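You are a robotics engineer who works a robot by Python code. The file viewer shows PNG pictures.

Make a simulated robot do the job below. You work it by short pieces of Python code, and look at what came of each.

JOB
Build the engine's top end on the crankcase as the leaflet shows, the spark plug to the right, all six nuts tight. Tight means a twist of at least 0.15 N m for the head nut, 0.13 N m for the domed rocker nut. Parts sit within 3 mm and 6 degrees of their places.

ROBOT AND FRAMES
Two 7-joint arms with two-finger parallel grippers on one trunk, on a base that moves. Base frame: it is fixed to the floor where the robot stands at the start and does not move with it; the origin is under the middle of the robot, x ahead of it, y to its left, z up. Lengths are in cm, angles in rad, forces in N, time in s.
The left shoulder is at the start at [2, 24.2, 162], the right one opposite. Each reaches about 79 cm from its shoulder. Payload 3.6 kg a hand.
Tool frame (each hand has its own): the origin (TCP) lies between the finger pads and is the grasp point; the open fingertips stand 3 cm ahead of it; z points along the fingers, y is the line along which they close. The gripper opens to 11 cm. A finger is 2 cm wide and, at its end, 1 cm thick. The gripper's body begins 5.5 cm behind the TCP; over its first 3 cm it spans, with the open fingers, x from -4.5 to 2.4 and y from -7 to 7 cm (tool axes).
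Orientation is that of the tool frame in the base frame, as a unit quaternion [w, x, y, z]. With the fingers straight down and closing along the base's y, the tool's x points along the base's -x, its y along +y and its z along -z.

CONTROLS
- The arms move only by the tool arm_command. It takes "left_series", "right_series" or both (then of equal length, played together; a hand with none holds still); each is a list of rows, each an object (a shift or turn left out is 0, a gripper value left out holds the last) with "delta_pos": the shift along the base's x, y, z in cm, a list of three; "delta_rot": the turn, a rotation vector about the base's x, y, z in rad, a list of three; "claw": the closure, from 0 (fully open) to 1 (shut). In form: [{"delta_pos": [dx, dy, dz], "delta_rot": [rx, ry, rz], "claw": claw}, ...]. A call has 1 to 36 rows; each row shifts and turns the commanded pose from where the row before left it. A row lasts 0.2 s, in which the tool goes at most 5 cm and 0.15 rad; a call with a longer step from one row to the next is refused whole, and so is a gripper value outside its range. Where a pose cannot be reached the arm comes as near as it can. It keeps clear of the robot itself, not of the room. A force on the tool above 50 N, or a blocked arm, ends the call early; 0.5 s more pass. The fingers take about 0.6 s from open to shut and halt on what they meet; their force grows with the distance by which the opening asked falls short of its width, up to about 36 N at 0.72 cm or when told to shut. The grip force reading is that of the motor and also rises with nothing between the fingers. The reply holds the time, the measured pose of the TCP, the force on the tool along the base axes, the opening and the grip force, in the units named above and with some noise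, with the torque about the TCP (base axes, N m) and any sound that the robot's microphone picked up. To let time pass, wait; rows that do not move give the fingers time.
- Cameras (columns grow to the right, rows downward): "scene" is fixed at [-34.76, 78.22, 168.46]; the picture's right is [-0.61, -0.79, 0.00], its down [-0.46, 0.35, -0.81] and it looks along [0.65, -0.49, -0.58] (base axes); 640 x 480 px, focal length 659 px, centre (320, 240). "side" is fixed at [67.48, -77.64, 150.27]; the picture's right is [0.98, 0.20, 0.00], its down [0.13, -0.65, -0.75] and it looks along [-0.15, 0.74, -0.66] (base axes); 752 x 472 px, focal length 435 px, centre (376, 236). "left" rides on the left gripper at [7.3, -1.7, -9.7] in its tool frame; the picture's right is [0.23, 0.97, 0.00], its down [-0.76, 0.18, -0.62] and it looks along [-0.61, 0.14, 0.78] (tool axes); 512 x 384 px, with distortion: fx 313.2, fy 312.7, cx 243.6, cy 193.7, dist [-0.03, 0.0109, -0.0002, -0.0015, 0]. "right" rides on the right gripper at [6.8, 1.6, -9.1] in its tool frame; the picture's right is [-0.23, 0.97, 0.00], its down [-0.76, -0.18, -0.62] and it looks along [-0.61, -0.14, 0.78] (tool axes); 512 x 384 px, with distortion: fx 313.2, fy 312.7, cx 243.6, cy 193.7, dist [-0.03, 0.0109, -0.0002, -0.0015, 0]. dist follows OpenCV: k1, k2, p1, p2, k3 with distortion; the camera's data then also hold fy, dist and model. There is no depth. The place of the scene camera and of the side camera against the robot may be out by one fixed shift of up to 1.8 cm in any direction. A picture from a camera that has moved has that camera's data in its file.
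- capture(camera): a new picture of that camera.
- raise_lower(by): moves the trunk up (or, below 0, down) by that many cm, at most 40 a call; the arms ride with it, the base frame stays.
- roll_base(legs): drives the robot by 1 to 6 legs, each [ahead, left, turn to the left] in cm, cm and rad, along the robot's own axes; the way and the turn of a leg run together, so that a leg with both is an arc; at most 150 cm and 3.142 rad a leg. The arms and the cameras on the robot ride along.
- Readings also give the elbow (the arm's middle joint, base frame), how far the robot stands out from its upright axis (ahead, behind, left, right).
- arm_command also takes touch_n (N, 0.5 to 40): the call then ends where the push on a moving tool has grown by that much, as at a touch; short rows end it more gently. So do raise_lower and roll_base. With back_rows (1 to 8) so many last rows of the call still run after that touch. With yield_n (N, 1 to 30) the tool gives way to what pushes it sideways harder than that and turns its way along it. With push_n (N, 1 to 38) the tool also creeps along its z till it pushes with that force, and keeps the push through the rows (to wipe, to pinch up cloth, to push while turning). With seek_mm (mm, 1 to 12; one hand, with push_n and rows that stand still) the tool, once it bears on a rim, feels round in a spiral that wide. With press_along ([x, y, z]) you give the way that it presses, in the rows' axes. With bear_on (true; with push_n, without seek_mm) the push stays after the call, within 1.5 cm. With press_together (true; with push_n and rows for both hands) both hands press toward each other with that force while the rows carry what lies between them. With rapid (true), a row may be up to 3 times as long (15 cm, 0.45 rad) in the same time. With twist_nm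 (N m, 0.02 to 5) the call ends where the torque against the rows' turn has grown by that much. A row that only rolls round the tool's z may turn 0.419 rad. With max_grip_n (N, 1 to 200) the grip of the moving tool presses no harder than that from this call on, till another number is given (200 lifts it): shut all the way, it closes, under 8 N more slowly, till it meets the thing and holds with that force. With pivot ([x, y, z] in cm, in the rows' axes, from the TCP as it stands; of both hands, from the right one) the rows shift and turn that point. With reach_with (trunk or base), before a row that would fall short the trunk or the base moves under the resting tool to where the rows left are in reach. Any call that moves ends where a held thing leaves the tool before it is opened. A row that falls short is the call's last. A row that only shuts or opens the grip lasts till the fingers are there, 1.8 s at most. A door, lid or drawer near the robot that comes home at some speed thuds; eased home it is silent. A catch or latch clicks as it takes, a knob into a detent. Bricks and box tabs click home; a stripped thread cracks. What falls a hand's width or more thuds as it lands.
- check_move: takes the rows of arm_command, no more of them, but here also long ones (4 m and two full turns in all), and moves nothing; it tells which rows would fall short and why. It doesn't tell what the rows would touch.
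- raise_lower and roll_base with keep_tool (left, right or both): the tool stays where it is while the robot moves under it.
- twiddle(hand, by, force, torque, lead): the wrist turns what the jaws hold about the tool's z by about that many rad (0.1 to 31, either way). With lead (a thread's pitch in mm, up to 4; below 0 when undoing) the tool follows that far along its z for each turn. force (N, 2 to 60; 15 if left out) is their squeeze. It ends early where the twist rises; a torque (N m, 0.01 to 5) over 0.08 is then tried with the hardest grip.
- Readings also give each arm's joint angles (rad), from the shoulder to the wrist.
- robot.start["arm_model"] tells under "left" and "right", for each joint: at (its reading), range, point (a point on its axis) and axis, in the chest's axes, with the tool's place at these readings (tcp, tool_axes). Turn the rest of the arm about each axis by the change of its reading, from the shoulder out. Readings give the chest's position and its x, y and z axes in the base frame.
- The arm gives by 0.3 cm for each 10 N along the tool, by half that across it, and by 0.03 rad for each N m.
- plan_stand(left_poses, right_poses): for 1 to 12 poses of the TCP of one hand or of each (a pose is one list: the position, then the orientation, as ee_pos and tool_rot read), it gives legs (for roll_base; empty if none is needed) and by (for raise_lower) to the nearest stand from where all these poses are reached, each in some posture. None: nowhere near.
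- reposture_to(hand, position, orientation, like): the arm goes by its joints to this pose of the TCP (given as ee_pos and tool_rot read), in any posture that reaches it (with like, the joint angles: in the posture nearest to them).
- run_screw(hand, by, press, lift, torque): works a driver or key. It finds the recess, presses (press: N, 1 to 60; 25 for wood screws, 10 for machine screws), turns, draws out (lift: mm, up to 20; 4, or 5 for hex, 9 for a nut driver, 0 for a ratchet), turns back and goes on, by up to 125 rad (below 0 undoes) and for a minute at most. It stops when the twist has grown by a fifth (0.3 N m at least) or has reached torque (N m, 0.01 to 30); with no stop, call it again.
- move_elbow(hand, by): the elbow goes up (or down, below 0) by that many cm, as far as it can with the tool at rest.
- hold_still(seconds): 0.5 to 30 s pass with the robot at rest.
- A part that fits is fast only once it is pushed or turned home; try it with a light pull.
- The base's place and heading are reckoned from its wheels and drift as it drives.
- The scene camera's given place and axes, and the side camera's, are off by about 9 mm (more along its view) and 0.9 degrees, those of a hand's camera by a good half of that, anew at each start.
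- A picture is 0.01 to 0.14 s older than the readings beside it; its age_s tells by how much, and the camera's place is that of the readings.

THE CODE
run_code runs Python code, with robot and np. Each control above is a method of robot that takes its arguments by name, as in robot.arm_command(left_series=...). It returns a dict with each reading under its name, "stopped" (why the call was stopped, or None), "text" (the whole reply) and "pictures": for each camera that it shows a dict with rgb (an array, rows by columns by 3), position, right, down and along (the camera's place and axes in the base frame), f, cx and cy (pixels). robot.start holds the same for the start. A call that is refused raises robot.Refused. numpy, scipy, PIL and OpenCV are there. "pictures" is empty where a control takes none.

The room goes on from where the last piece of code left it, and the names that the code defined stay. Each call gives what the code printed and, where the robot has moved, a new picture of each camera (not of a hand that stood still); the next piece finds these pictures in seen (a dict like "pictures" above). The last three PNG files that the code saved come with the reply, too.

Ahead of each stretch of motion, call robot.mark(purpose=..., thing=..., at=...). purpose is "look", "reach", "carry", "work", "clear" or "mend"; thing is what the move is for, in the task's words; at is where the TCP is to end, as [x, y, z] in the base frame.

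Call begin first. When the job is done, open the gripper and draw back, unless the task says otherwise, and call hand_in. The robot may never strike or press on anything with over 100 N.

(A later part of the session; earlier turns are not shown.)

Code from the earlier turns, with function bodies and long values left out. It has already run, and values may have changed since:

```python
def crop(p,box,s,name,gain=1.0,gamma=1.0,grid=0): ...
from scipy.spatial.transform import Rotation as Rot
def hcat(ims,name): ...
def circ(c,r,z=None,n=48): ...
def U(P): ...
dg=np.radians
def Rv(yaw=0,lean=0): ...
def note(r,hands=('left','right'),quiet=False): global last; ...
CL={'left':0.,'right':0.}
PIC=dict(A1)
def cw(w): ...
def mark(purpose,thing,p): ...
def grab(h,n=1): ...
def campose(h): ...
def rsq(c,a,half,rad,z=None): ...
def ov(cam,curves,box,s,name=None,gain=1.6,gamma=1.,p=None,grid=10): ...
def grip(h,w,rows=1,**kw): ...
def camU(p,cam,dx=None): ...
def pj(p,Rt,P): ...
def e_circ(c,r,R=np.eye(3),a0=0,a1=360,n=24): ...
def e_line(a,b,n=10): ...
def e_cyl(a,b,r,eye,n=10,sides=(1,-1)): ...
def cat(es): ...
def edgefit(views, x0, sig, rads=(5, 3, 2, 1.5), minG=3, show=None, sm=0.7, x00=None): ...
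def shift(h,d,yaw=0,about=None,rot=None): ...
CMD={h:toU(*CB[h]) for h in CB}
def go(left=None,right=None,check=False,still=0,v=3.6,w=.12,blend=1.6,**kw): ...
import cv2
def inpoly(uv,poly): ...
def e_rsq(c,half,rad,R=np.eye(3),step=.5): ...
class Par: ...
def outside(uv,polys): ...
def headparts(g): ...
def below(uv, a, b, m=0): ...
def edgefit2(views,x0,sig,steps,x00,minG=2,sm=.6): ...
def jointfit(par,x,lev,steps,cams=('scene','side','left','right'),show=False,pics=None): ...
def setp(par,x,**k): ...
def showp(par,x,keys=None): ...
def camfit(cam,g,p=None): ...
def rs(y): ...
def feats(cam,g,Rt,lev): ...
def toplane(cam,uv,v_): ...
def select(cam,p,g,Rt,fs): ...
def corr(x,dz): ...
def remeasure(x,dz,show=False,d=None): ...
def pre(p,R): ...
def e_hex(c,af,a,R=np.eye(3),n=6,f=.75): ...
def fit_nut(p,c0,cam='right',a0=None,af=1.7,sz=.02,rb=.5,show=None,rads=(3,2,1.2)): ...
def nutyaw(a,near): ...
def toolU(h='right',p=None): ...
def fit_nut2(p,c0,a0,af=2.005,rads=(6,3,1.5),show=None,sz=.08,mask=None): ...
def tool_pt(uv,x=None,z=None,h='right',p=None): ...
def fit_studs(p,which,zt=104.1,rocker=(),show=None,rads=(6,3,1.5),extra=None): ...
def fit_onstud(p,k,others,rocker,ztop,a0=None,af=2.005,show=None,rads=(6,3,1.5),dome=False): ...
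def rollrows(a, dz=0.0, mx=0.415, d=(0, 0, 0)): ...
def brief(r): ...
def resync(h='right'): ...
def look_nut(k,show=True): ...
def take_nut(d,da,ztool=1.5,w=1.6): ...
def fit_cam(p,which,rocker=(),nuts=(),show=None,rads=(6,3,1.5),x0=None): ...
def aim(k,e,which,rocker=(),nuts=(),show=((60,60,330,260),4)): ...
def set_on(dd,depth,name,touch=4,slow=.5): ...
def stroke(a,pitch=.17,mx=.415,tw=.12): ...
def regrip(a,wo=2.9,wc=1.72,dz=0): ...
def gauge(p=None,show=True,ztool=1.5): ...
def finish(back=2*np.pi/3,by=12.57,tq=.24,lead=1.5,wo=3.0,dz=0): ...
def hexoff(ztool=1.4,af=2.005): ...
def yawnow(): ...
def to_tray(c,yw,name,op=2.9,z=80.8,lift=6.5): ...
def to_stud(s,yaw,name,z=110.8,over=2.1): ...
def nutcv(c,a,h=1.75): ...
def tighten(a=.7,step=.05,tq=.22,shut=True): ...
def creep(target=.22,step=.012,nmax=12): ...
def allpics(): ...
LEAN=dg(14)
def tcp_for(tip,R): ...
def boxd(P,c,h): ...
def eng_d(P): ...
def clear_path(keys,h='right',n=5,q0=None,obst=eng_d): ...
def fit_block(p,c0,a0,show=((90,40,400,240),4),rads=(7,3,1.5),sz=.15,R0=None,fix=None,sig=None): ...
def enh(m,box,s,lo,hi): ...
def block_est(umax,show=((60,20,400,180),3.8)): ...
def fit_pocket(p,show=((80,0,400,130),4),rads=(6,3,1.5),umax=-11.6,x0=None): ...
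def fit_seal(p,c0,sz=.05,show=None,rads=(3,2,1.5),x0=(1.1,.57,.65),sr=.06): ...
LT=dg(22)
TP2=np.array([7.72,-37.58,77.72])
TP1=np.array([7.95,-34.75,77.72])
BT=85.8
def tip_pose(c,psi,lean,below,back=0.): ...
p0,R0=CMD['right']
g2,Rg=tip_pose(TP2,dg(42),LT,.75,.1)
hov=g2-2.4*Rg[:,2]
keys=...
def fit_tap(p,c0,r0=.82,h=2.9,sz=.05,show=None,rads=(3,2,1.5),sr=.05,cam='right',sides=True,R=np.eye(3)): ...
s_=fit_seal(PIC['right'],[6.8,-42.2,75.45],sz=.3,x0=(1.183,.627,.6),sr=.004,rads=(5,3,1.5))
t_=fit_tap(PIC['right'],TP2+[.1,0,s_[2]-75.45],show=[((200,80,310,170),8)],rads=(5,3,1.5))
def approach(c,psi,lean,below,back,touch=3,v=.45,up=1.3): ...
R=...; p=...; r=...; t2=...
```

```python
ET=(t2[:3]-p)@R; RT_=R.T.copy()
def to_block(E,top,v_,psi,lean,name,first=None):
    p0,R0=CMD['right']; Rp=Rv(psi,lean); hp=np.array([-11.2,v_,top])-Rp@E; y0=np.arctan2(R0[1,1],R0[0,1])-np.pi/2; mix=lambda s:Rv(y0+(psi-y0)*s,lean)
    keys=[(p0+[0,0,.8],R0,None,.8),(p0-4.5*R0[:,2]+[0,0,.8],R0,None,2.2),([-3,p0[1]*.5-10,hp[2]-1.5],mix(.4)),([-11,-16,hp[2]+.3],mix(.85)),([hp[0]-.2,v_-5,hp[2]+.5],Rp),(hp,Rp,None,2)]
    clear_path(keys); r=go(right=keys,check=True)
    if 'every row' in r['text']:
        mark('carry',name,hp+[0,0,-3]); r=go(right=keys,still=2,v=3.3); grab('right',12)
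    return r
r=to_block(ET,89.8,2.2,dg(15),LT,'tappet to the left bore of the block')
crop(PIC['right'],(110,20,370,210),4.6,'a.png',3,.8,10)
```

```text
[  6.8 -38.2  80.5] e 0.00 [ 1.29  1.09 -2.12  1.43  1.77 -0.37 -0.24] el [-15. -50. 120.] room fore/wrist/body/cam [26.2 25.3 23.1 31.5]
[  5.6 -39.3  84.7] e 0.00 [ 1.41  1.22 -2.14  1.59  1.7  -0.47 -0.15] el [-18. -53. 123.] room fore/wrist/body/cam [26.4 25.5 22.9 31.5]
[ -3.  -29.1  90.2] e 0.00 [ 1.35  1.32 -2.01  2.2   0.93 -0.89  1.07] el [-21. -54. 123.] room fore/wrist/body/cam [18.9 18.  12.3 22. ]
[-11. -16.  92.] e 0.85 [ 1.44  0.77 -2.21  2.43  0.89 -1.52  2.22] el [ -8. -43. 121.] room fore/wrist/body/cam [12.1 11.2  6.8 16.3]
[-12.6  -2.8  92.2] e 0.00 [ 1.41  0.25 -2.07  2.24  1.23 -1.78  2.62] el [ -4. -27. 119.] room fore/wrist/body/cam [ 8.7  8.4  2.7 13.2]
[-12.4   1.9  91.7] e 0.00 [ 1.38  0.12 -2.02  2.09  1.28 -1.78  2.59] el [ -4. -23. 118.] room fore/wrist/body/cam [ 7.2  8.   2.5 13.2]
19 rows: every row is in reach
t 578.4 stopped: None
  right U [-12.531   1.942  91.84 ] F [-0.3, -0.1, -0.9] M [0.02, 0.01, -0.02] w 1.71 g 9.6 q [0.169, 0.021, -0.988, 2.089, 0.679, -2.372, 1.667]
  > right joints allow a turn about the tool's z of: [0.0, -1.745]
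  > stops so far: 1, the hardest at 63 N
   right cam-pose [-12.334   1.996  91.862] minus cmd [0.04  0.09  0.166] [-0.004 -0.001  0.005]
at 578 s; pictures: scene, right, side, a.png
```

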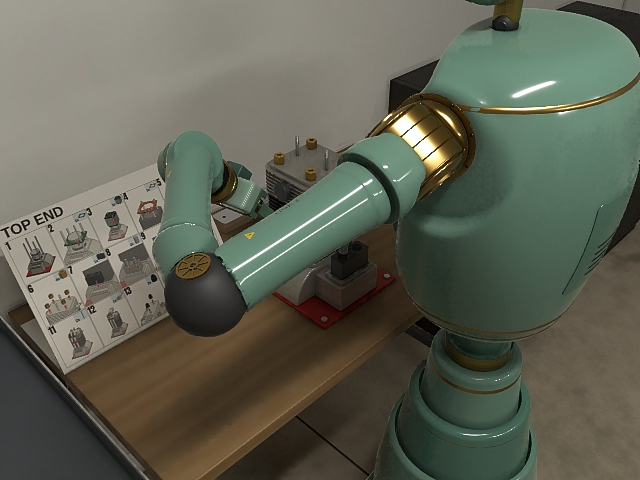

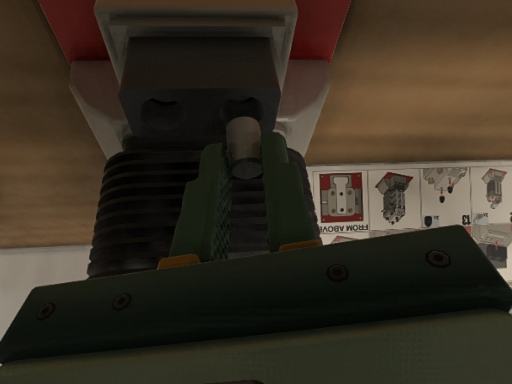

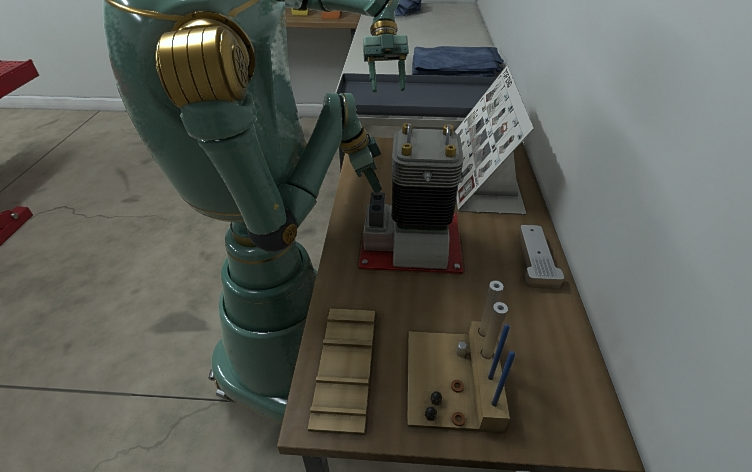

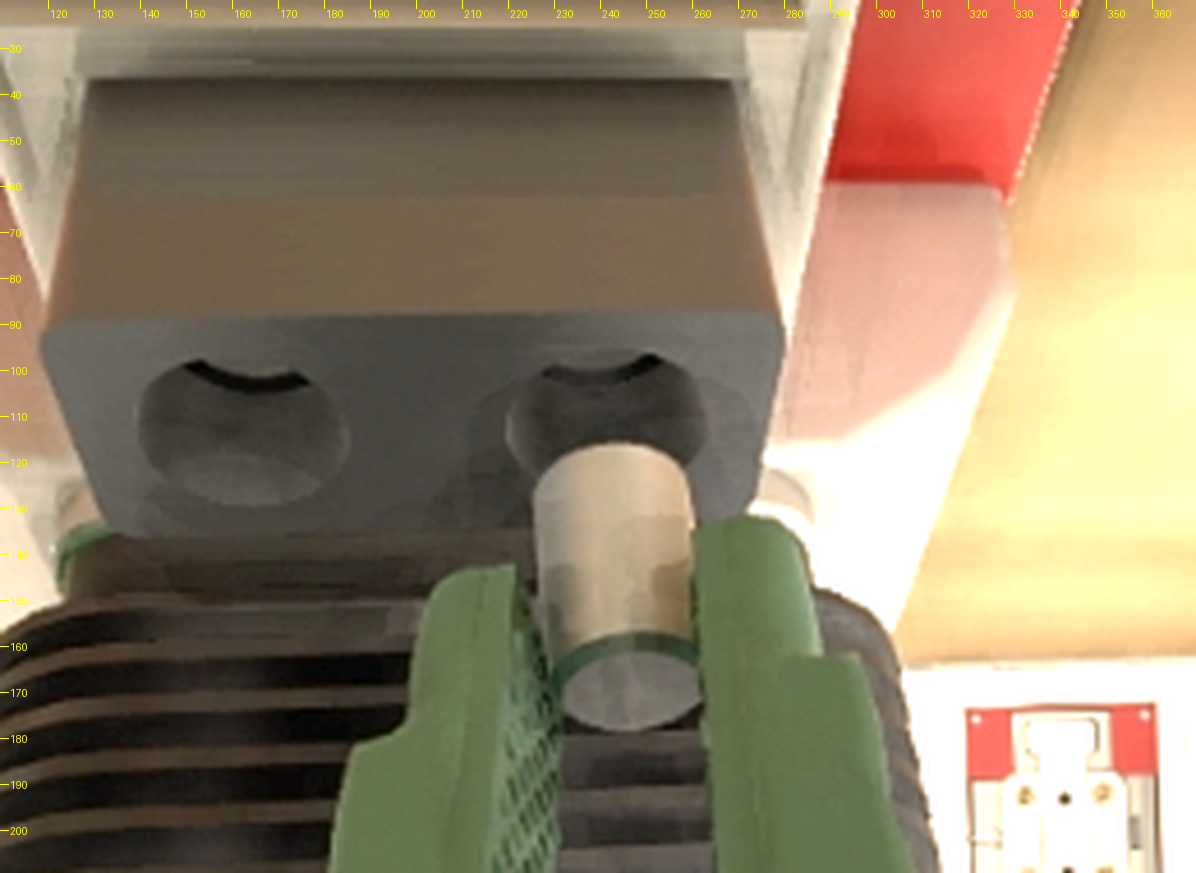

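```python
print(U(last['right_elbow']))
def fit_blk(p,mask_fn=None,show=((110,20,310,190),6),rads=(6,3,1.5),x0=None,holes=(1,-1),far=(-3.5,.5)):
    # camera shift so that the block (taken at its nominal place) fits
    c=np.array([-11.2,0,BT])
    def pts(Rt):
        es=[e_circ(c+[0,s*2.2,0],1.233,n=28) for s in holes]+[e_line(c+[-1.8,-3.6,0],c+[-1.8,3.6,0],16),e_line(c+[1.8,far[0],0],c+[1.8,far[1],0],8)]+[e_line(c+[-1.2,s*4.19,0],c+[1.2,s*4.19,0],10) for s in (1,-1)]
        es+=[e_line([-13.0,-3.6,81.63],[-13.0,3.6,81.63],12)]
        return cat(es)
    Rt0=camU(p,'right'); P,T=pts(Rt0); m=np.ones(len(P),bool) if mask_fn is None else mask_fn(pj(p,Rt0,P))
    f=lambda x:(camU(p,'right',np.r_[x[:3],x[4],x[5],x[3]]),P[m],T[m])
    return edgefit([(p,f)],np.zeros(6) if x0 is None else x0,[.3,.3,.2,.01,.002,.002],rads=rads,minG=.8,show=[show] if show else None,x00=np.zeros(6))
HANDM=[(196,135),(222,135),(222,118),(240,110),(262,116),(264,127),(290,127),(300,200),(190,200)]
xk,sd=fit_blk(PIC['right'],lambda uv:outside(uv,[HANDM]),x0=[.1,-.05,-.15,0,0,0]); print(xk,sd)
p,R=campose('right'); t=camU(PIC['right'],'right')[1]
t3=fit_tap(PIC['right'],p+R@ET,r0=.9,h=2.85,sz=.03,sr=.01,sides=False,rads=(3,2,1.5)); print(t3,(t3[:3]-p)@R)
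Q=Rot.from_rotvec([xk[4],xk[5],xk[3]]).as_matrix(); tt=t+xk[:3]+Q@(t3[:3]-t); print('tappet top',tt)
grab('left',12); grab('side',12)
cv=[rsq([-11.2,0,BT],0,1,0)*0+np.array([[-13,-4.2,BT],[-13,4.2,BT],[-9.4,4.2,BT],[-9.4,-4.2,BT],[-13,-4.2,BT]])[np.minimum(np.arange(29),4)],circ([-11.2,2.2,BT],1.233),circ([-11.2,2.2,tt[2]-2.85],.9),circ([-11.2,2.2,tt[2]],.9)]
hcat([ov('left',cv,(150,0,230,80),8,None,3),ov('side',cv,(360,170,400,215),14,None,2.5)],'b.png')
```

```text
[-29.453 -24.017  97.   ]
fit: n 97 med|r| 0.24 px
[-0.209  0.019 -0.415 -0.013  0.    -0.013] [0.039 0.053 0.04  0.003 0.002 0.003]
fit: n 41 med|r| 0.19 px
[-11.193   2.276  89.967   0.901   2.871   0.747] [-0.38  -0.024  2.197]
tappet top [-11.266   2.127  89.726]
at 578 s; pictures: a.png, b.png
```

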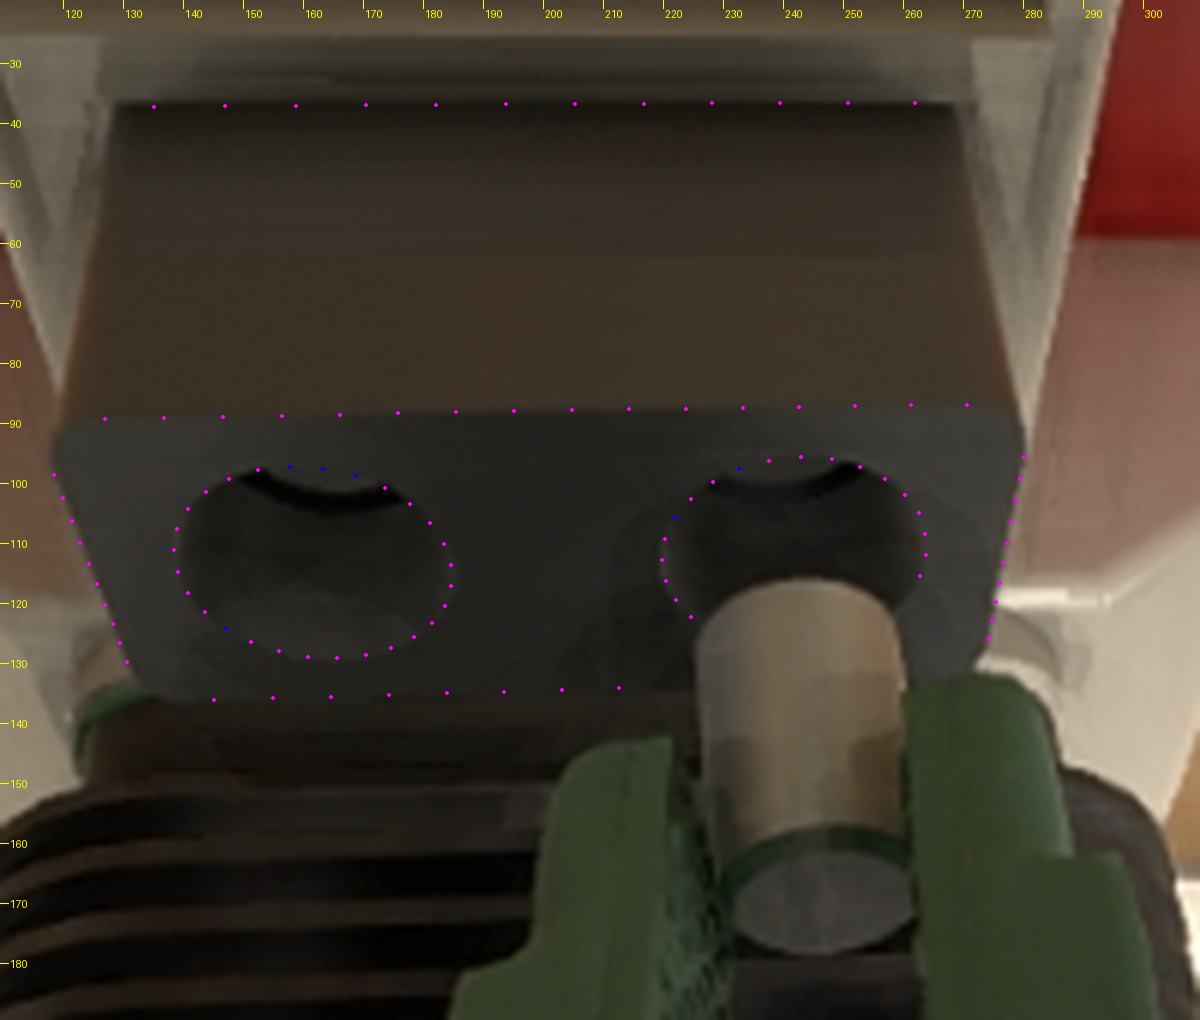

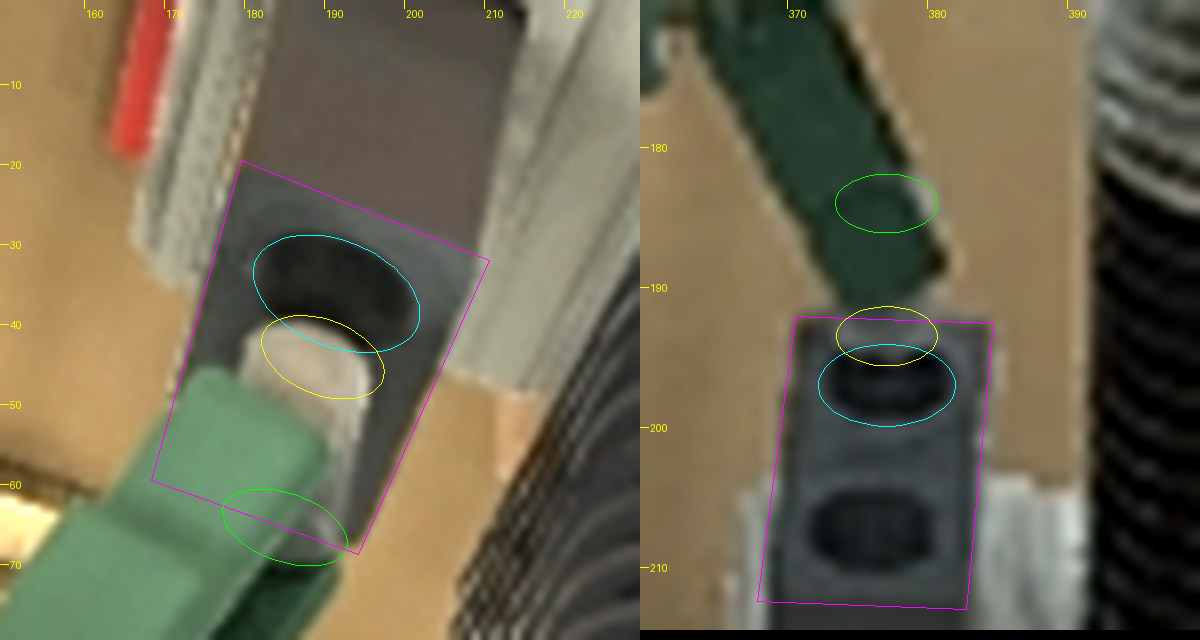

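```python
def blk_edges(cam):
    c=np.array([-11.2,0,BT]); es=[e_circ(c+[0,s*2.2,0],1.233,n=28) for s in (1,-1)]
    es+=[e_line(c+[s*1.8,-3.6,0],c+[s*1.8,3.6,0],16) for s in (1,-1)]+[e_line(c+[-1.2,s*4.19,0],c+[1.2,s*4.19,0],10) for s in (1,-1)]
    if cam=='right': es+=[e_line([-13.055,-3.6,81.63],[-13.055,3.6,81.63],12)]
    else: es+=[e_line(c+[s*1.75,4.1,-.4],c+[s*1.75,4.1,-3.5],6) for s in (1,)]
    return cat(es)
def finger_polys(cam,p,pad=.12,dx=None):
    o,R=campose('right'); w=last['right_gripper_width']/2; Rt=camU(p,cam,dx); out=[]
    for s in (1,-1):
        for za,zb,th in ((.1,3+pad,1.),(-6,.15,1.5)):
            P=np.array([[x_,s*y_,z_] for x_ in (-1-pad,1+pad) for y_ in (w-pad*.5,w+th+pad) for z_ in (za,zb)])@R.T+o
            out.append(cv2.convexHull(pj(p,Rt,P).astype(np.float32))[:,0])
    return out
def cyl_poly(cam,p,b,t,r): return cv2.convexHull(pj(p,camU(p,cam),np.r_[circ(b,r),circ(t,r)]).astype(np.float32))[:,0]
def joint_tap(top,h=2.85,r=.9,show=True):
    views=[]
    for j,cam in enumerate(('right','left')):
        p=PIC[cam]; Rt0=camU(p,cam); fp=finger_polys(cam,p); PB,TB=blk_edges(cam); mb=outside(pj(p,Rt0,PB),fp+[cyl_poly(cam,p,top-[0,0,h+.15],top,r+.2)])
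        def tap(x,eye):
            R=Rot.from_rotvec([x[3],x[4],0]).as_matrix(); b=x[:3]; e=(eye-b)@R; a=np.degrees(np.arctan2(e[1],e[0])); up=R[:,2]
            return cat([e_circ(b+up*h,.75,R,a0=a+120,a1=a+240,n=12),e_circ(b+up*.1,r,R,a0=a-60,a1=a+60,n=12)]+e_cyl(b+up*.25,b+up*(h-.3),r,eye,n=14))
        x00=np.r_[top-[0,0,h],0,0]; P0,_=tap(x00,Rt0[1]); mt=outside(pj(p,Rt0,P0),fp if cam=='left' else [q+[0,0] for q in finger_polys(cam,p,0)])
        def f(x,p=p,cam=cam,j=j,PB=PB,TB=TB,mb=mb,mt=mt,tap=tap):
            Rt=camU(p,cam,x[5+6*j:11+6*j]); P,T=tap(x,Rt[1]); return Rt,np.r_[PB[mb],P[mt]],np.r_[TB[mb],T[mt]]
        views.append((p,f))
    x0=np.r_[top-[0,0,h],0,0,np.zeros(12)]; x1=x0.copy(); x1[5:8]=[-.05,-.05,-.2]
    x,sd=edgefit(views,x1,[.3,.3,.3,.02,.02]+[.25,.25,.25,.002,.002,.006]+[.2,.2,.2,.002,.002,.003],rads=(4,2.5,1.5,1.2),minG=.8,x00=x0,show=[((110,20,310,190),4),((150,0,230,80),8.5)] if show else None)
    print('bottom',x[:3],'tilt',x[3:5],'sd',sd[:5],'cams',x[5:]); return x
xt=joint_tap(tt)
```

```text
fit: n 221 med|r| 0.15 px
bottom [-11.311   2.129  86.909] tilt [0.005 0.022] sd [0.02  0.014 0.014 0.013 0.015] cams [-0.137 -0.019 -0.292  0.001 -0.006 -0.011  0.142  0.219  0.173  0.    -0.002 -0.004]
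at 578 s; pictures: a.png
```

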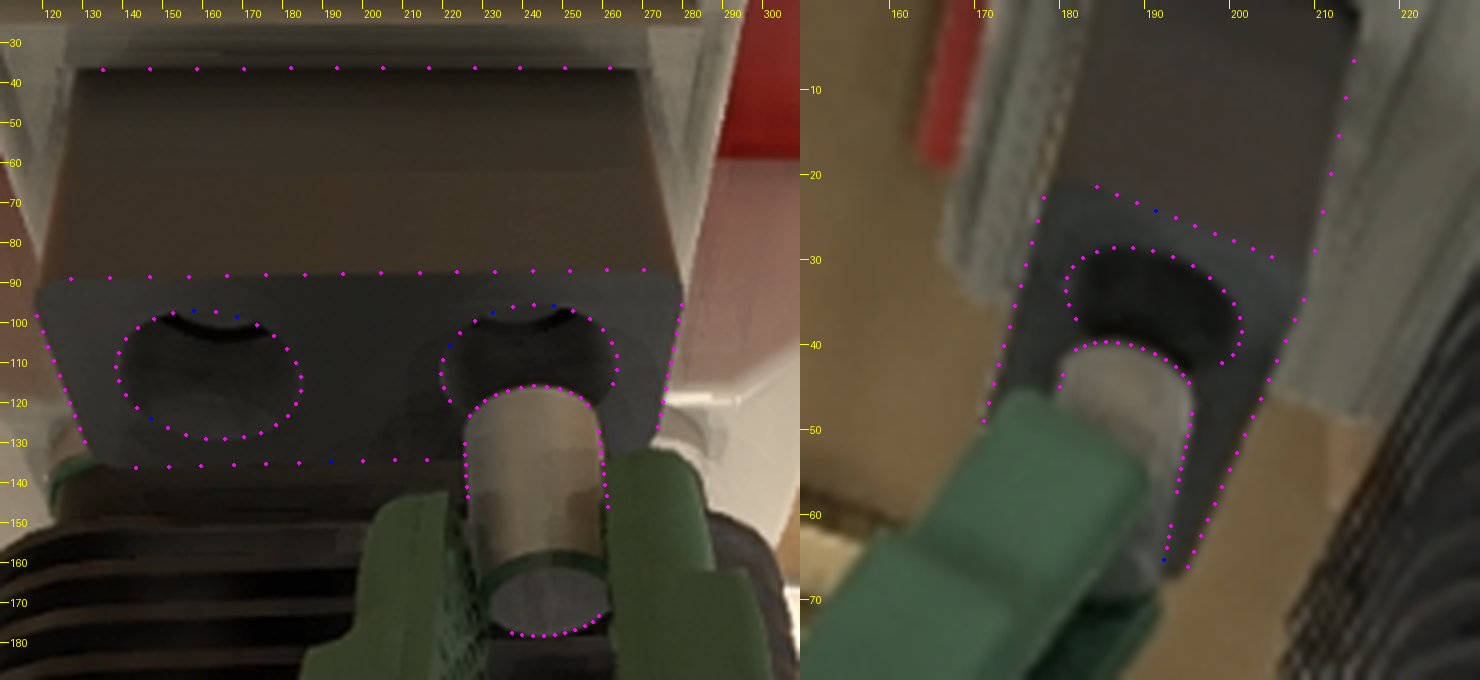

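```python
def true2cmd(P,x):  # where a measured (true) point lies in the frame of the readings
    return P-x
b_=xt[:3]; p,R=campose('right'); about=CMD['right'][0]+(p+R@ET-[0,0,2.85]-p)
tg=shift('right',[-11.2-b_[0],2.2-b_[1],0],about=about,rot=[-.004,-.018,0]); z0=p[2]
mark('carry','tappet into the left bore',tg[0]+[0,0,-2.55])
r=go(right=[(tg[0]+[0,0,-.6],tg[1],None,.35),(tg[0]+[0,0,-2.55],tg[1],None,.45)],blend=1,touch_n=3); grab('right',12); grab('left',12); print('down',z0-campose('right')[0][2])
p,R=campose('right'); xt2=joint_tap(p+R@ET+[-.1,-.1,-.2])
```

```text
t 580.2 stopped: None
  right U [-12.547   1.975  89.25 ] F [-0.1, 0.4, -0.6] M [0.02, 0.0, 0.01] w 1.71 g 9.8 q [0.211, 0.091, -1.058, 2.035, 0.628, -2.229, 1.686]
  > right joints allow a turn about the tool's z of: [0.524, -5.934]
  > stops so far: 1, the hardest at 63 N
   right cam-pose [-12.402   1.886  89.187] minus cmd [-0.054 -0.11   0.062] [ 0.006  0.    -0.   ]
down 2.67487191965337
fit: n 137 med|r| 0.22 px
bottom [-11.647   2.054  84.469] tilt [0.112 0.201] sd [0.038 0.023 0.023 0.026 0.024] cams [ 0.041 -0.061 -0.246  0.003 -0.003 -0.007  0.15   0.154  0.067  0.    -0.001 -0.004]
at 580 s; pictures: scene, right, side, a.png
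```

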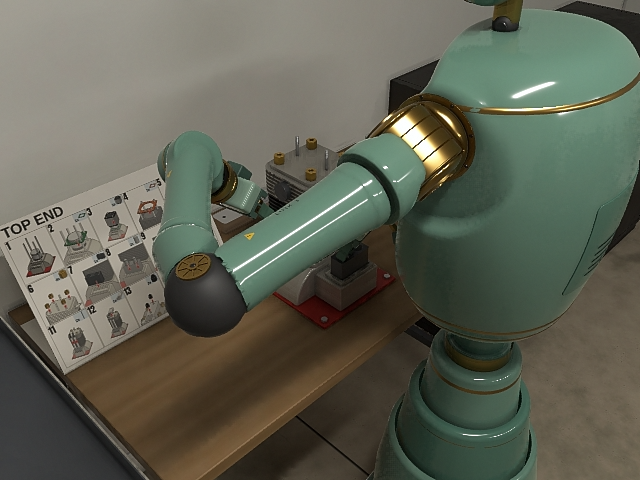

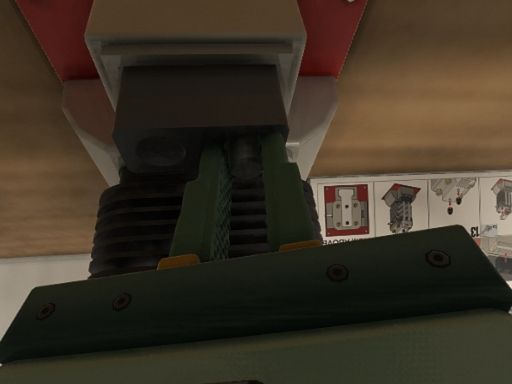

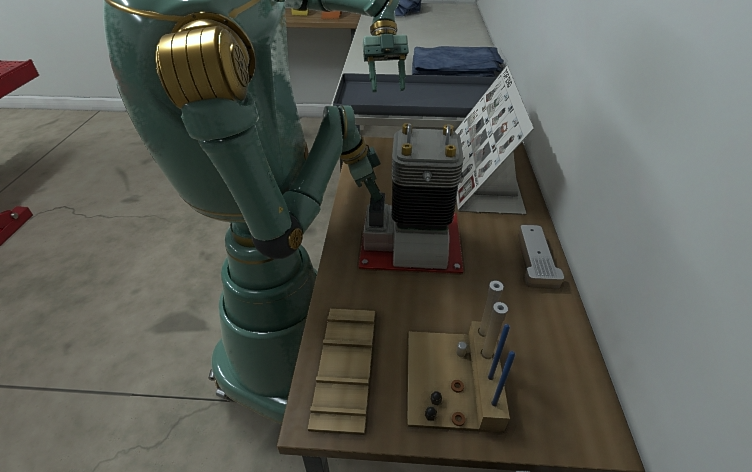

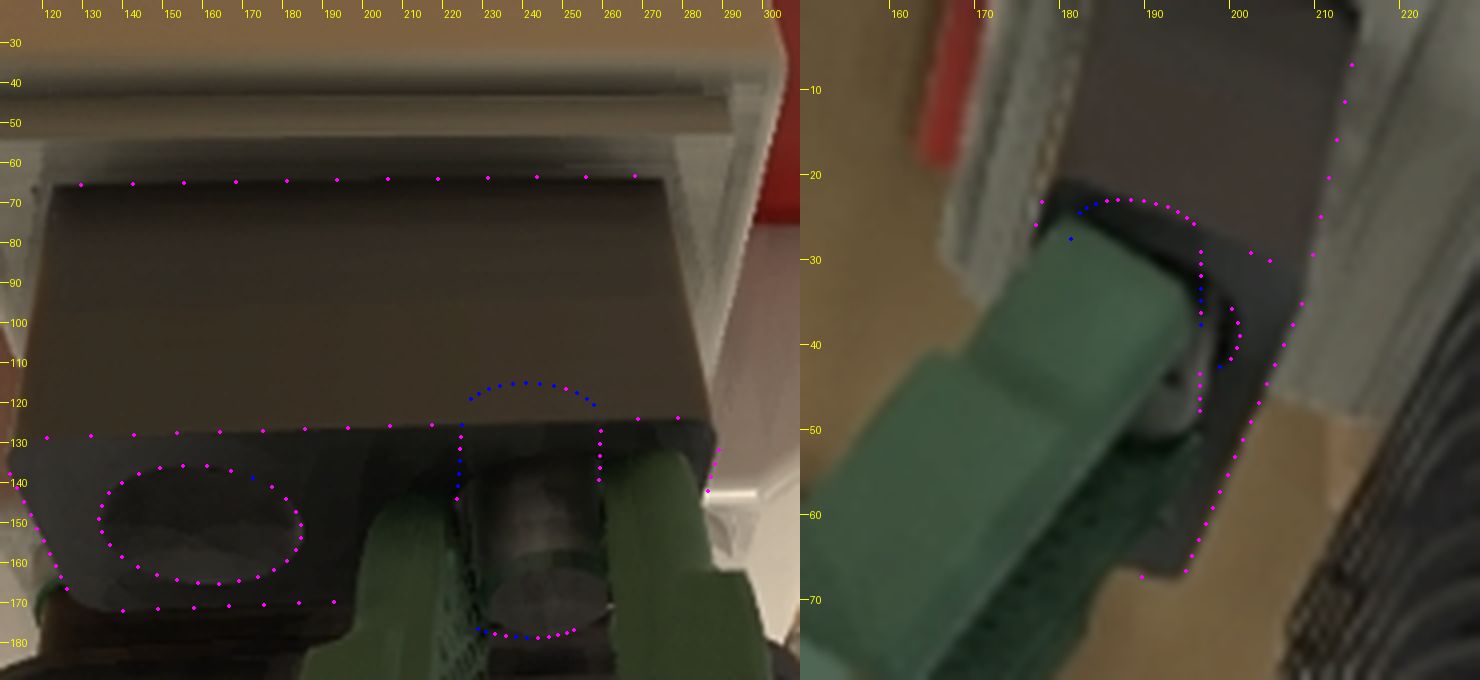

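```python
def tool_true(o,R,t,dx):
    Q=Rot.from_rotvec(dx[3:]).as_matrix(); return t+dx[:3]+Q@(o-t),Q@R
p,R=campose('right'); t=camU(PIC['right'],'right')[1]; tc=(t-p)@R
R1=Rot.from_rotvec([-.004,-.001,.005]).as_matrix()@Rv(dg(15),LT); p1=np.array([-12.334,1.996,91.862]); o1,R1t=tool_true(p1,R1,p1+R1@tc,xt[5:11])
bT=(xt[:3]-o1)@R1t; aT=Rot.from_rotvec([xt[3],xt[4],0]).as_matrix()[:,2]@R1t
xk,sd=fit_blk(PIC['right'],lambda uv:outside(uv,finger_polys('right',PIC['right'])+[[(215,128),(270,128),(270,200),(215,200)]]),x0=[.04,-.06,-.25,-.007,0,0],rads=(2.5,1.5,1.2),holes=(-1,),show=None); print(xk)
for dx in (xt2[5:11],np.r_[xk[:3],xk[4],xk[5],xk[3]]):
    o2,R2=tool_true(p,R,t,dx); print('bottom',o2+R2@bT,'axis',R2@aT,'lowest finger corner',o2+R2@[1,0,3])
```

```text
fit: n 71 med|r| 0.12 px
[ 0.151 -0.081 -0.412 -0.007  0.    -0.006]
bottom [-11.156   2.077  84.272] axis [ 0.008 -0.013  1.   ] lowest finger corner [-12.077   1.832  85.828]
bottom [-11.007   2.025  84.146] axis [ 0.005 -0.01   1.   ] lowest finger corner [-11.934   1.785  85.7  ]
at 580 s; pictures: none, as the robot has not moved
```

```python
tg=shift('right',[-.02,.15,.03]); p1=campose('right')[0]
r=go(right=[(tg[0],tg[1],None,.1)],blend=1,still=2); grab('right',12); p,R=campose('right'); t=camU(PIC['right'],'right')[1]
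xk,sd=fit_blk(PIC['right'],lambda uv:outside(uv,finger_polys('right',PIC['right'])+[[(215,128),(270,128),(270,200),(215,200)]]),x0=xk,rads=(3.5,1.5,1.2),holes=(-1,),show=None)
o2,R2=tool_true(p,R,t,np.r_[xk[:3],xk[4],xk[5],xk[3]]); bnow=o2+R2@bT; print('bottom',bnow)
if abs(bnow[1]-2.18)<.09:
    mark('clear','tappet',tg[0]); r=grip('right',2.5,rows=2); grab('right',12); grab('left',12)
hcat([crop(PIC['right'],(190,100,310,200),6,None,4,.8,10),crop(PIC['left'],(160,10,220,70),10,None,4,.8,10)],'a.png')
```

```text
t 581.3 stopped: None
  right U [-12.36    2.091  89.15 ] F [-0.5, -0.4, -0.7] M [0.02, -0.01, 0.03] w 1.71 g 10.2 q [0.211, 0.087, -1.058, 2.032, 0.628, -2.229, 1.686]
  > right joints allow a turn about the tool's z of: [0.349, -5.934]
  > stops so far: 1, the hardest at 63 N
   right cam-pose [-12.452   2.087  89.279] minus cmd [-0.085 -0.059  0.124] [ 0.005  0.002 -0.001]
fit: n 70 med|r| 0.14 px
bottom [-11.001   2.127  84.145]
t 582.1 stopped: None
  right U [-12.325   2.127  89.2  ] F [-0.1, -0.3, 0.4] M [0.02, -0.01, -0.01] w 2.53 g 0.0 q [0.213, 0.084, -1.059, 2.03, 0.625, -2.234, 1.686]
  > right joints allow a turn about the tool's z of: [0.349, -5.934]
  > stops so far: 1, the hardest at 63 N
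   right cam-pose [-12.249   2.065  89.262] minus cmd [ 0.119 -0.082  0.107] [ 0.002 -0.003  0.   ]
at 582 s; pictures: scene, right, side, a.png
```

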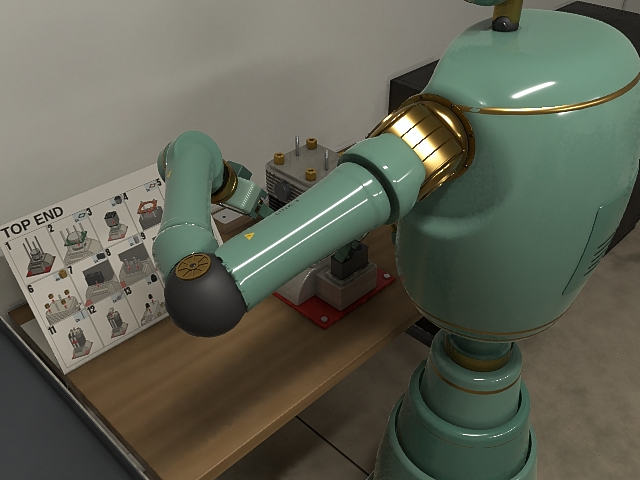

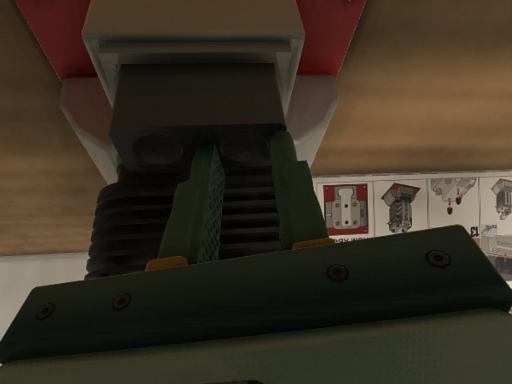

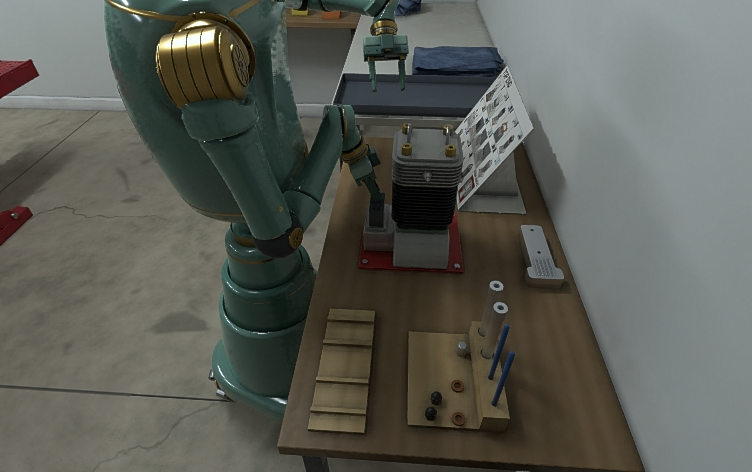

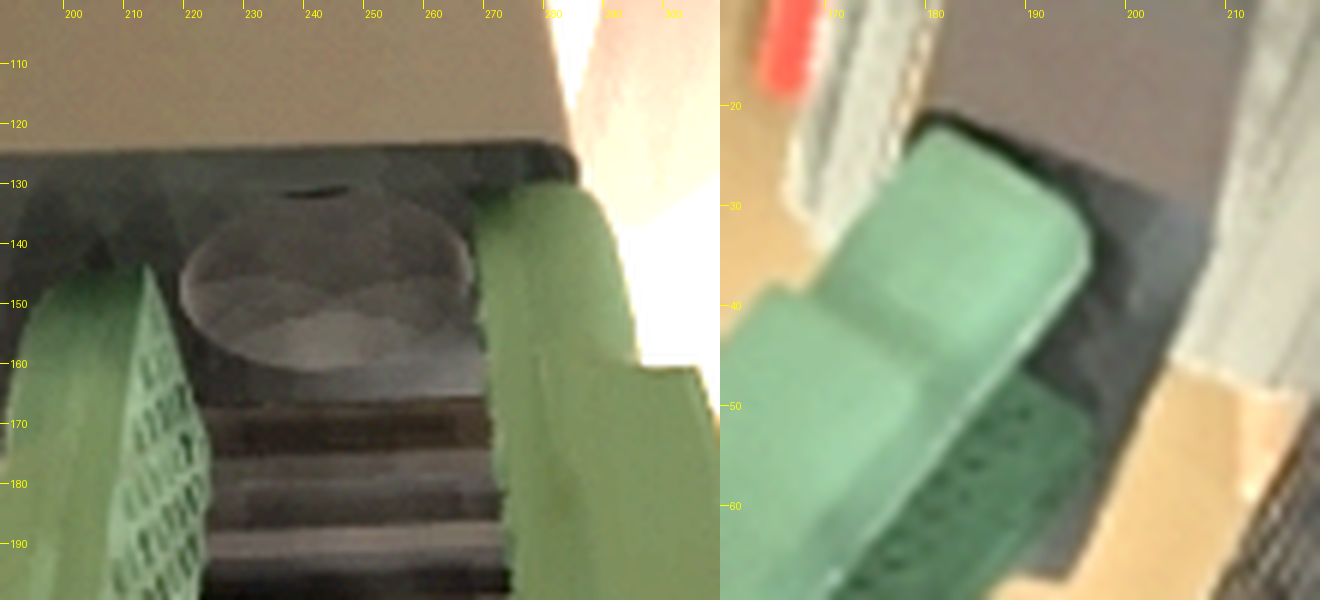

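```python
L2=dg(12); p0,R0=CMD['right']; g1,Rg=tip_pose(TP1,0,L2,.75,0); hov=g1-2.4*Rg[:,2]
keys=[(p0+[0,0,1.8],R0,None,1.5),([-12,-4,91.5],Rv(dg(10),dg(17))),([-10.5,-14,90],Rv(dg(5),L2)),([-3,-25,88],Rg),(hov-4*Rg[:,2]+[-1,0,0],Rg),(hov,Rg,None,1.8)]
clear_path(keys); r=go(right=keys,check=True)
if 'every row' in r['text']:
    mark('reach','second tappet',g1); r=go(right=keys,still=2,v=3.3); grab('right',10); print(U(r['right_elbow']))
    s_=fit_seal(PIC['right'],[6.8,-42.2,75.45],sz=.3,x0=(1.183,.627,.6),sr=.004,rads=(5,3,1.5)); print(s_)
    t_=fit_tap(PIC['right'],TP1+[0,0,s_[2]-75.45],r0=.9,h=2.85,sr=.01,show=[((200,80,310,170),8)],rads=(5,3,1.5)); print(t_)
    p,R=campose('right'); print((t_[:3]-p)@R)
```

```text
[-12.4   2.1  91. ] e 0.00 [ 0.2   0.05 -1.02  2.06  0.66 -2.32  1.68] el [-29. -24.  97.] room fore/wrist/body/cam [ 8.3  7.4  2.6 13.3]
[-12.   -4.   91.5] e 0.00 [ 0.07  0.08 -0.81  2.2   0.81 -2.49  1.68] el [-32. -26.  97.] room fore/wrist/body/cam [ 7.6  6.7  1.7 12.3]
[-10.5 -14.   90. ] e 0.00 [-0.02  0.27 -0.53  2.3   1.02 -2.46  1.61] el [-33. -33.  97.] room fore/wrist/body/cam [ 7.   6.1  1.5 11.8]
[ -3. -25.  88.] e 0.00 [ 0.03  0.5  -0.26  2.12  1.11 -2.13  1.32] el [-31. -40. 100.] room fore/wrist/body/cam [ 8.3  7.4  2.8 12.2]
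[  5.  -34.8  86.2] e 0.00 [ 0.16  0.61 -0.12  1.75  1.15 -1.86  0.93] el [-27. -43. 102.] room fore/wrist/body/cam [11.9 11.   7.6 14.3]
[  6.8 -34.8  82.3] e 0.00 [ 0.22  0.56 -0.17  1.57  1.04 -1.71  0.8 ] el [-25. -41. 102.] room fore/wrist/body/cam [18.1 17.2 16.  19.2]
17 rows: every row is in reach
t 586.2 stopped: None
  right U [  6.654 -34.71   82.37 ] F [-0.1, -0.6, -0.2] M [0.0, 0.03, -0.01] w 2.53 g 0.1 q [0.211, 0.574, -0.183, 1.588, 1.047, -1.705, 0.822]
  > right joints allow a turn about the tool's z of: [2.967, -4.014]
  > stops so far: 1, the hardest at 63 N
   right cam-pose [  6.628 -34.9    82.312] minus cmd [-0.199 -0.15   0.06 ] [-0.001  0.001 -0.001]
[-25.431 -41.75  101.93 ]
fit: n 48 med|r| 0.08 px
[  6.702 -42.166  75.552   1.182   0.631   0.584]
fit: n 41 med|r| 0.09 px
[  7.939 -34.729  77.836   0.91    2.854   0.769]
[-0.359  0.177  4.65 ]
at 586 s; pictures: scene, right, side, a.png
```

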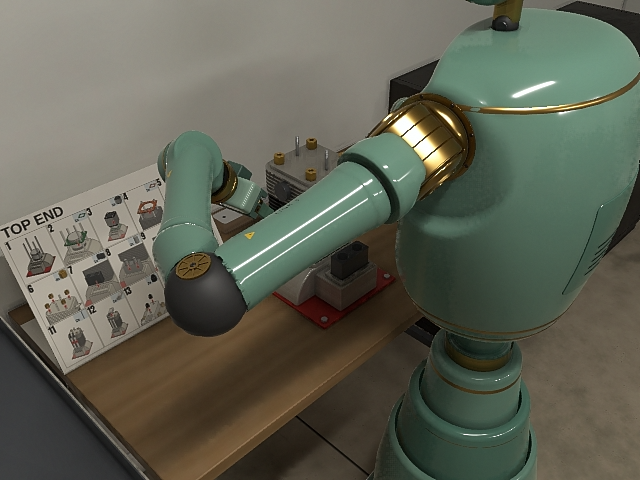

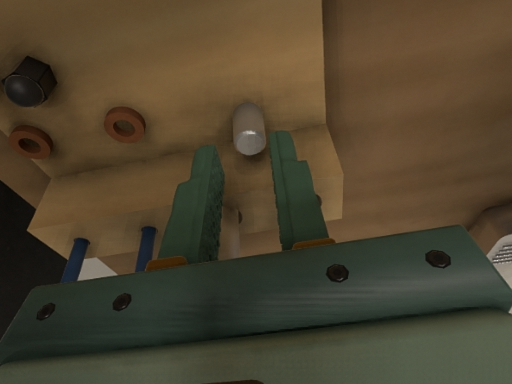

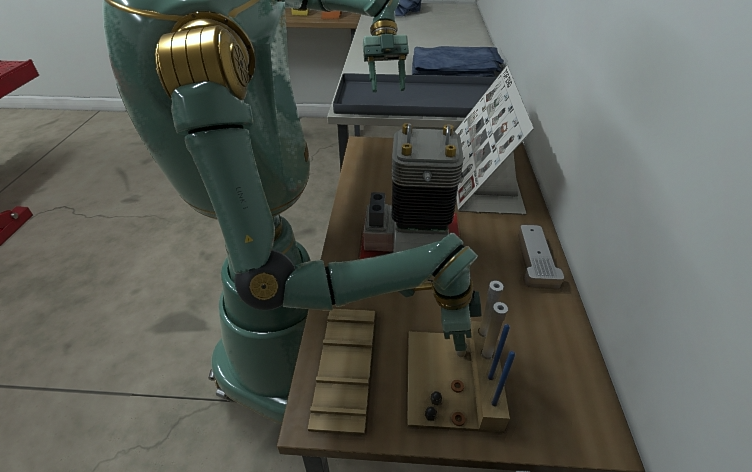

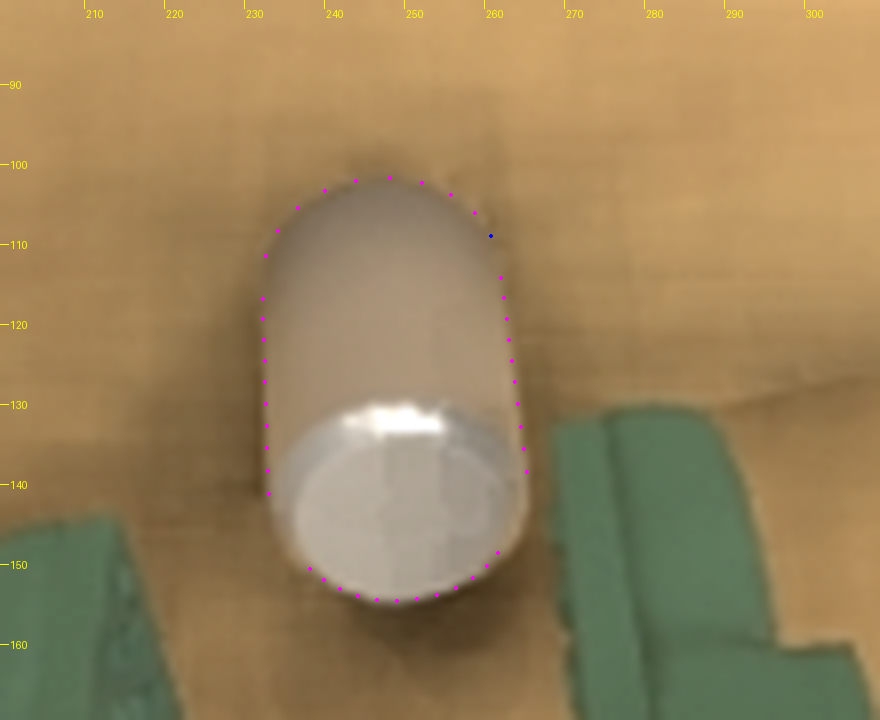

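```python
r=approach(t_[:3],0,L2,.78,0)
def to_block(E,top,v_,psi,lean,name):
    p0,R0=CMD['right']; Rp=Rv(psi,lean); hp=np.array([-11.2,v_,top])-Rp@E; y0=np.arctan2(R0[1,1],R0[0,1])-np.pi/2; mix=lambda s:Rv(y0+(psi-y0)*s,lean)
    keys=[(p0+[0,0,.8],R0,None,.8),(p0-4*R0[:,2]+[0,0,.8],R0,None,2.2),([-3,p0[1]*.4-12,hp[2]-3.5],mix(.4)),([-10.8,-15,hp[2]-.5],mix(.85)),([hp[0]-.4,v_-5,hp[2]+.3],Rp),(hp,Rp,None,2)]
    clear_path(keys); r=go(right=keys,check=True)
    if 'every row' in r['text']:
        mark('carry',name,hp+[0,0,-3]); r=go(right=keys,still=2,v=3.3); grab('right',12); grab('left',12)
    return r
if not r['stopped']:
    r=grip('right',1.48); grab('right',10); p,R=campose('right')
    t2=fit_tap(PIC['right'],t_[:3],r0=.905,h=2.85,sz=.1,sr=.01,sides=False,rads=(4,2,1.5)); ET=(t2[:3]-p)@R; print(t2,ET)
    r=to_block(ET,89.8,-2.2,0,L2,'second tappet to the right bore of the block')
    p,R=campose('right'); xt=joint_tap(p+R@ET+[0,0,-.2])
```

```text
move [ 0.688  0.171 -2.321]
t 588.1 stopped: None
  right U [  7.454 -34.685  79.98 ] F [-0.1, 0.4, 0.0] M [-0.01, 0.01, -0.03] w 2.53 g 0.1 q [0.243, 0.545, -0.211, 1.48, 0.988, -1.611, 0.756]
  > right joints allow a turn about the tool's z of: [2.967, -4.014]
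  > stops so far: 1, the hardest at 63 N
   right cam-pose [  7.321 -34.716  79.944] minus cmd [-0.194 -0.137  0.013] [-0.001  0.002 -0.001]
t 588.8 stopped: None
  right U [  7.457 -34.665  80.08 ] F [0.1, 0.0, -0.1] M [0.01, 0.0, -0.04] w 1.76 g 10.9 q [0.243, 0.546, -0.209, 1.482, 0.99, -1.606, 0.752]
  > right joints allow a turn about the tool's z of: [2.967, -4.014]
  > stops so far: 1, the hardest at 63 N
   right cam-pose [  7.575 -34.766  80.094] minus cmd [ 0.06  -0.187  0.164] [ 0.004 -0.002 -0.001]
fit: n 36 med|r| 0.17 px
[  8.153 -34.778  77.844   0.901   2.859   0.84 ] [-0.093 -0.019  2.321]
[  7.5 -34.6  80.7] e 0.00 [ 0.25  0.55 -0.21  1.5   1.   -1.64  0.77] el [-25. -41. 102.] room fore/wrist/body/cam [18.  17.1 17.9 20.4]
[  6.7 -34.6  84.6] e 0.00 [ 0.22  0.59 -0.17  1.65  1.1  -1.8   0.88] el [-25. -42. 102.] room fore/wrist/body/cam [17.9 17.  16.1 19.1]
[ -3.  -25.8  88.6] e 0.00 [ 0.02  0.54 -0.24  2.14  1.14 -2.13  1.34] el [-31. -41. 100.] room fore/wrist/body/cam [11.9 11.   6.7 14.4]
[-10.8 -15.   91.6] e 0.00 [-0.03  0.23 -0.48  2.36  1.11 -2.62  1.76] el [-34. -32.  97.] room fore/wrist/body/cam [ 9.3  8.4  3.  12.5]
[-12.2  -7.2  92.4] e 0.00 [-0.   -0.   -0.65  2.26  0.99 -2.77  1.88] el [-34. -24.  96.] room fore/wrist/body/cam [ 7.6  6.7  1.5 11.6]
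[-11.8  -2.2  92.1] e 0.00 [ 0.08 -0.08 -0.75  2.11  0.93 -2.73  1.93] el [-32. -21.  97.] room fore/wrist/body/cam [ 6.9  6.   1.1 11.3]
17 rows: every row is in reach
t 592.8 stopped: None
  right U [-11.801  -2.361  91.96 ] F [-0.3, 0.2, -0.5] M [0.0, -0.01, 0.0] w 1.76 g 10.1 q [0.101, -0.047, -0.775, 2.117, 0.983, -2.74, 1.993]
  > right joints allow a turn about the tool's z of: [0.0, -5.585]
  > stops so far: 1, the hardest at 63 N
   right cam-pose [-11.835  -2.277  91.981] minus cmd [-0.061 -0.096 -0.07 ] [ 0.002 -0.002 -0.   ]
fit: n 258 med|r| 0.16 px
bottom [-11.277  -2.431  86.867] tilt [0.006 0.003] sd [0.016 0.012 0.021 0.008 0.011] cams [ 0.008 -0.083 -0.271  0.    -0.008 -0.008  0.132  0.187  0.252  0.002 -0.001 -0.004]
at 593 s; pictures: scene, right, side, a.png
```

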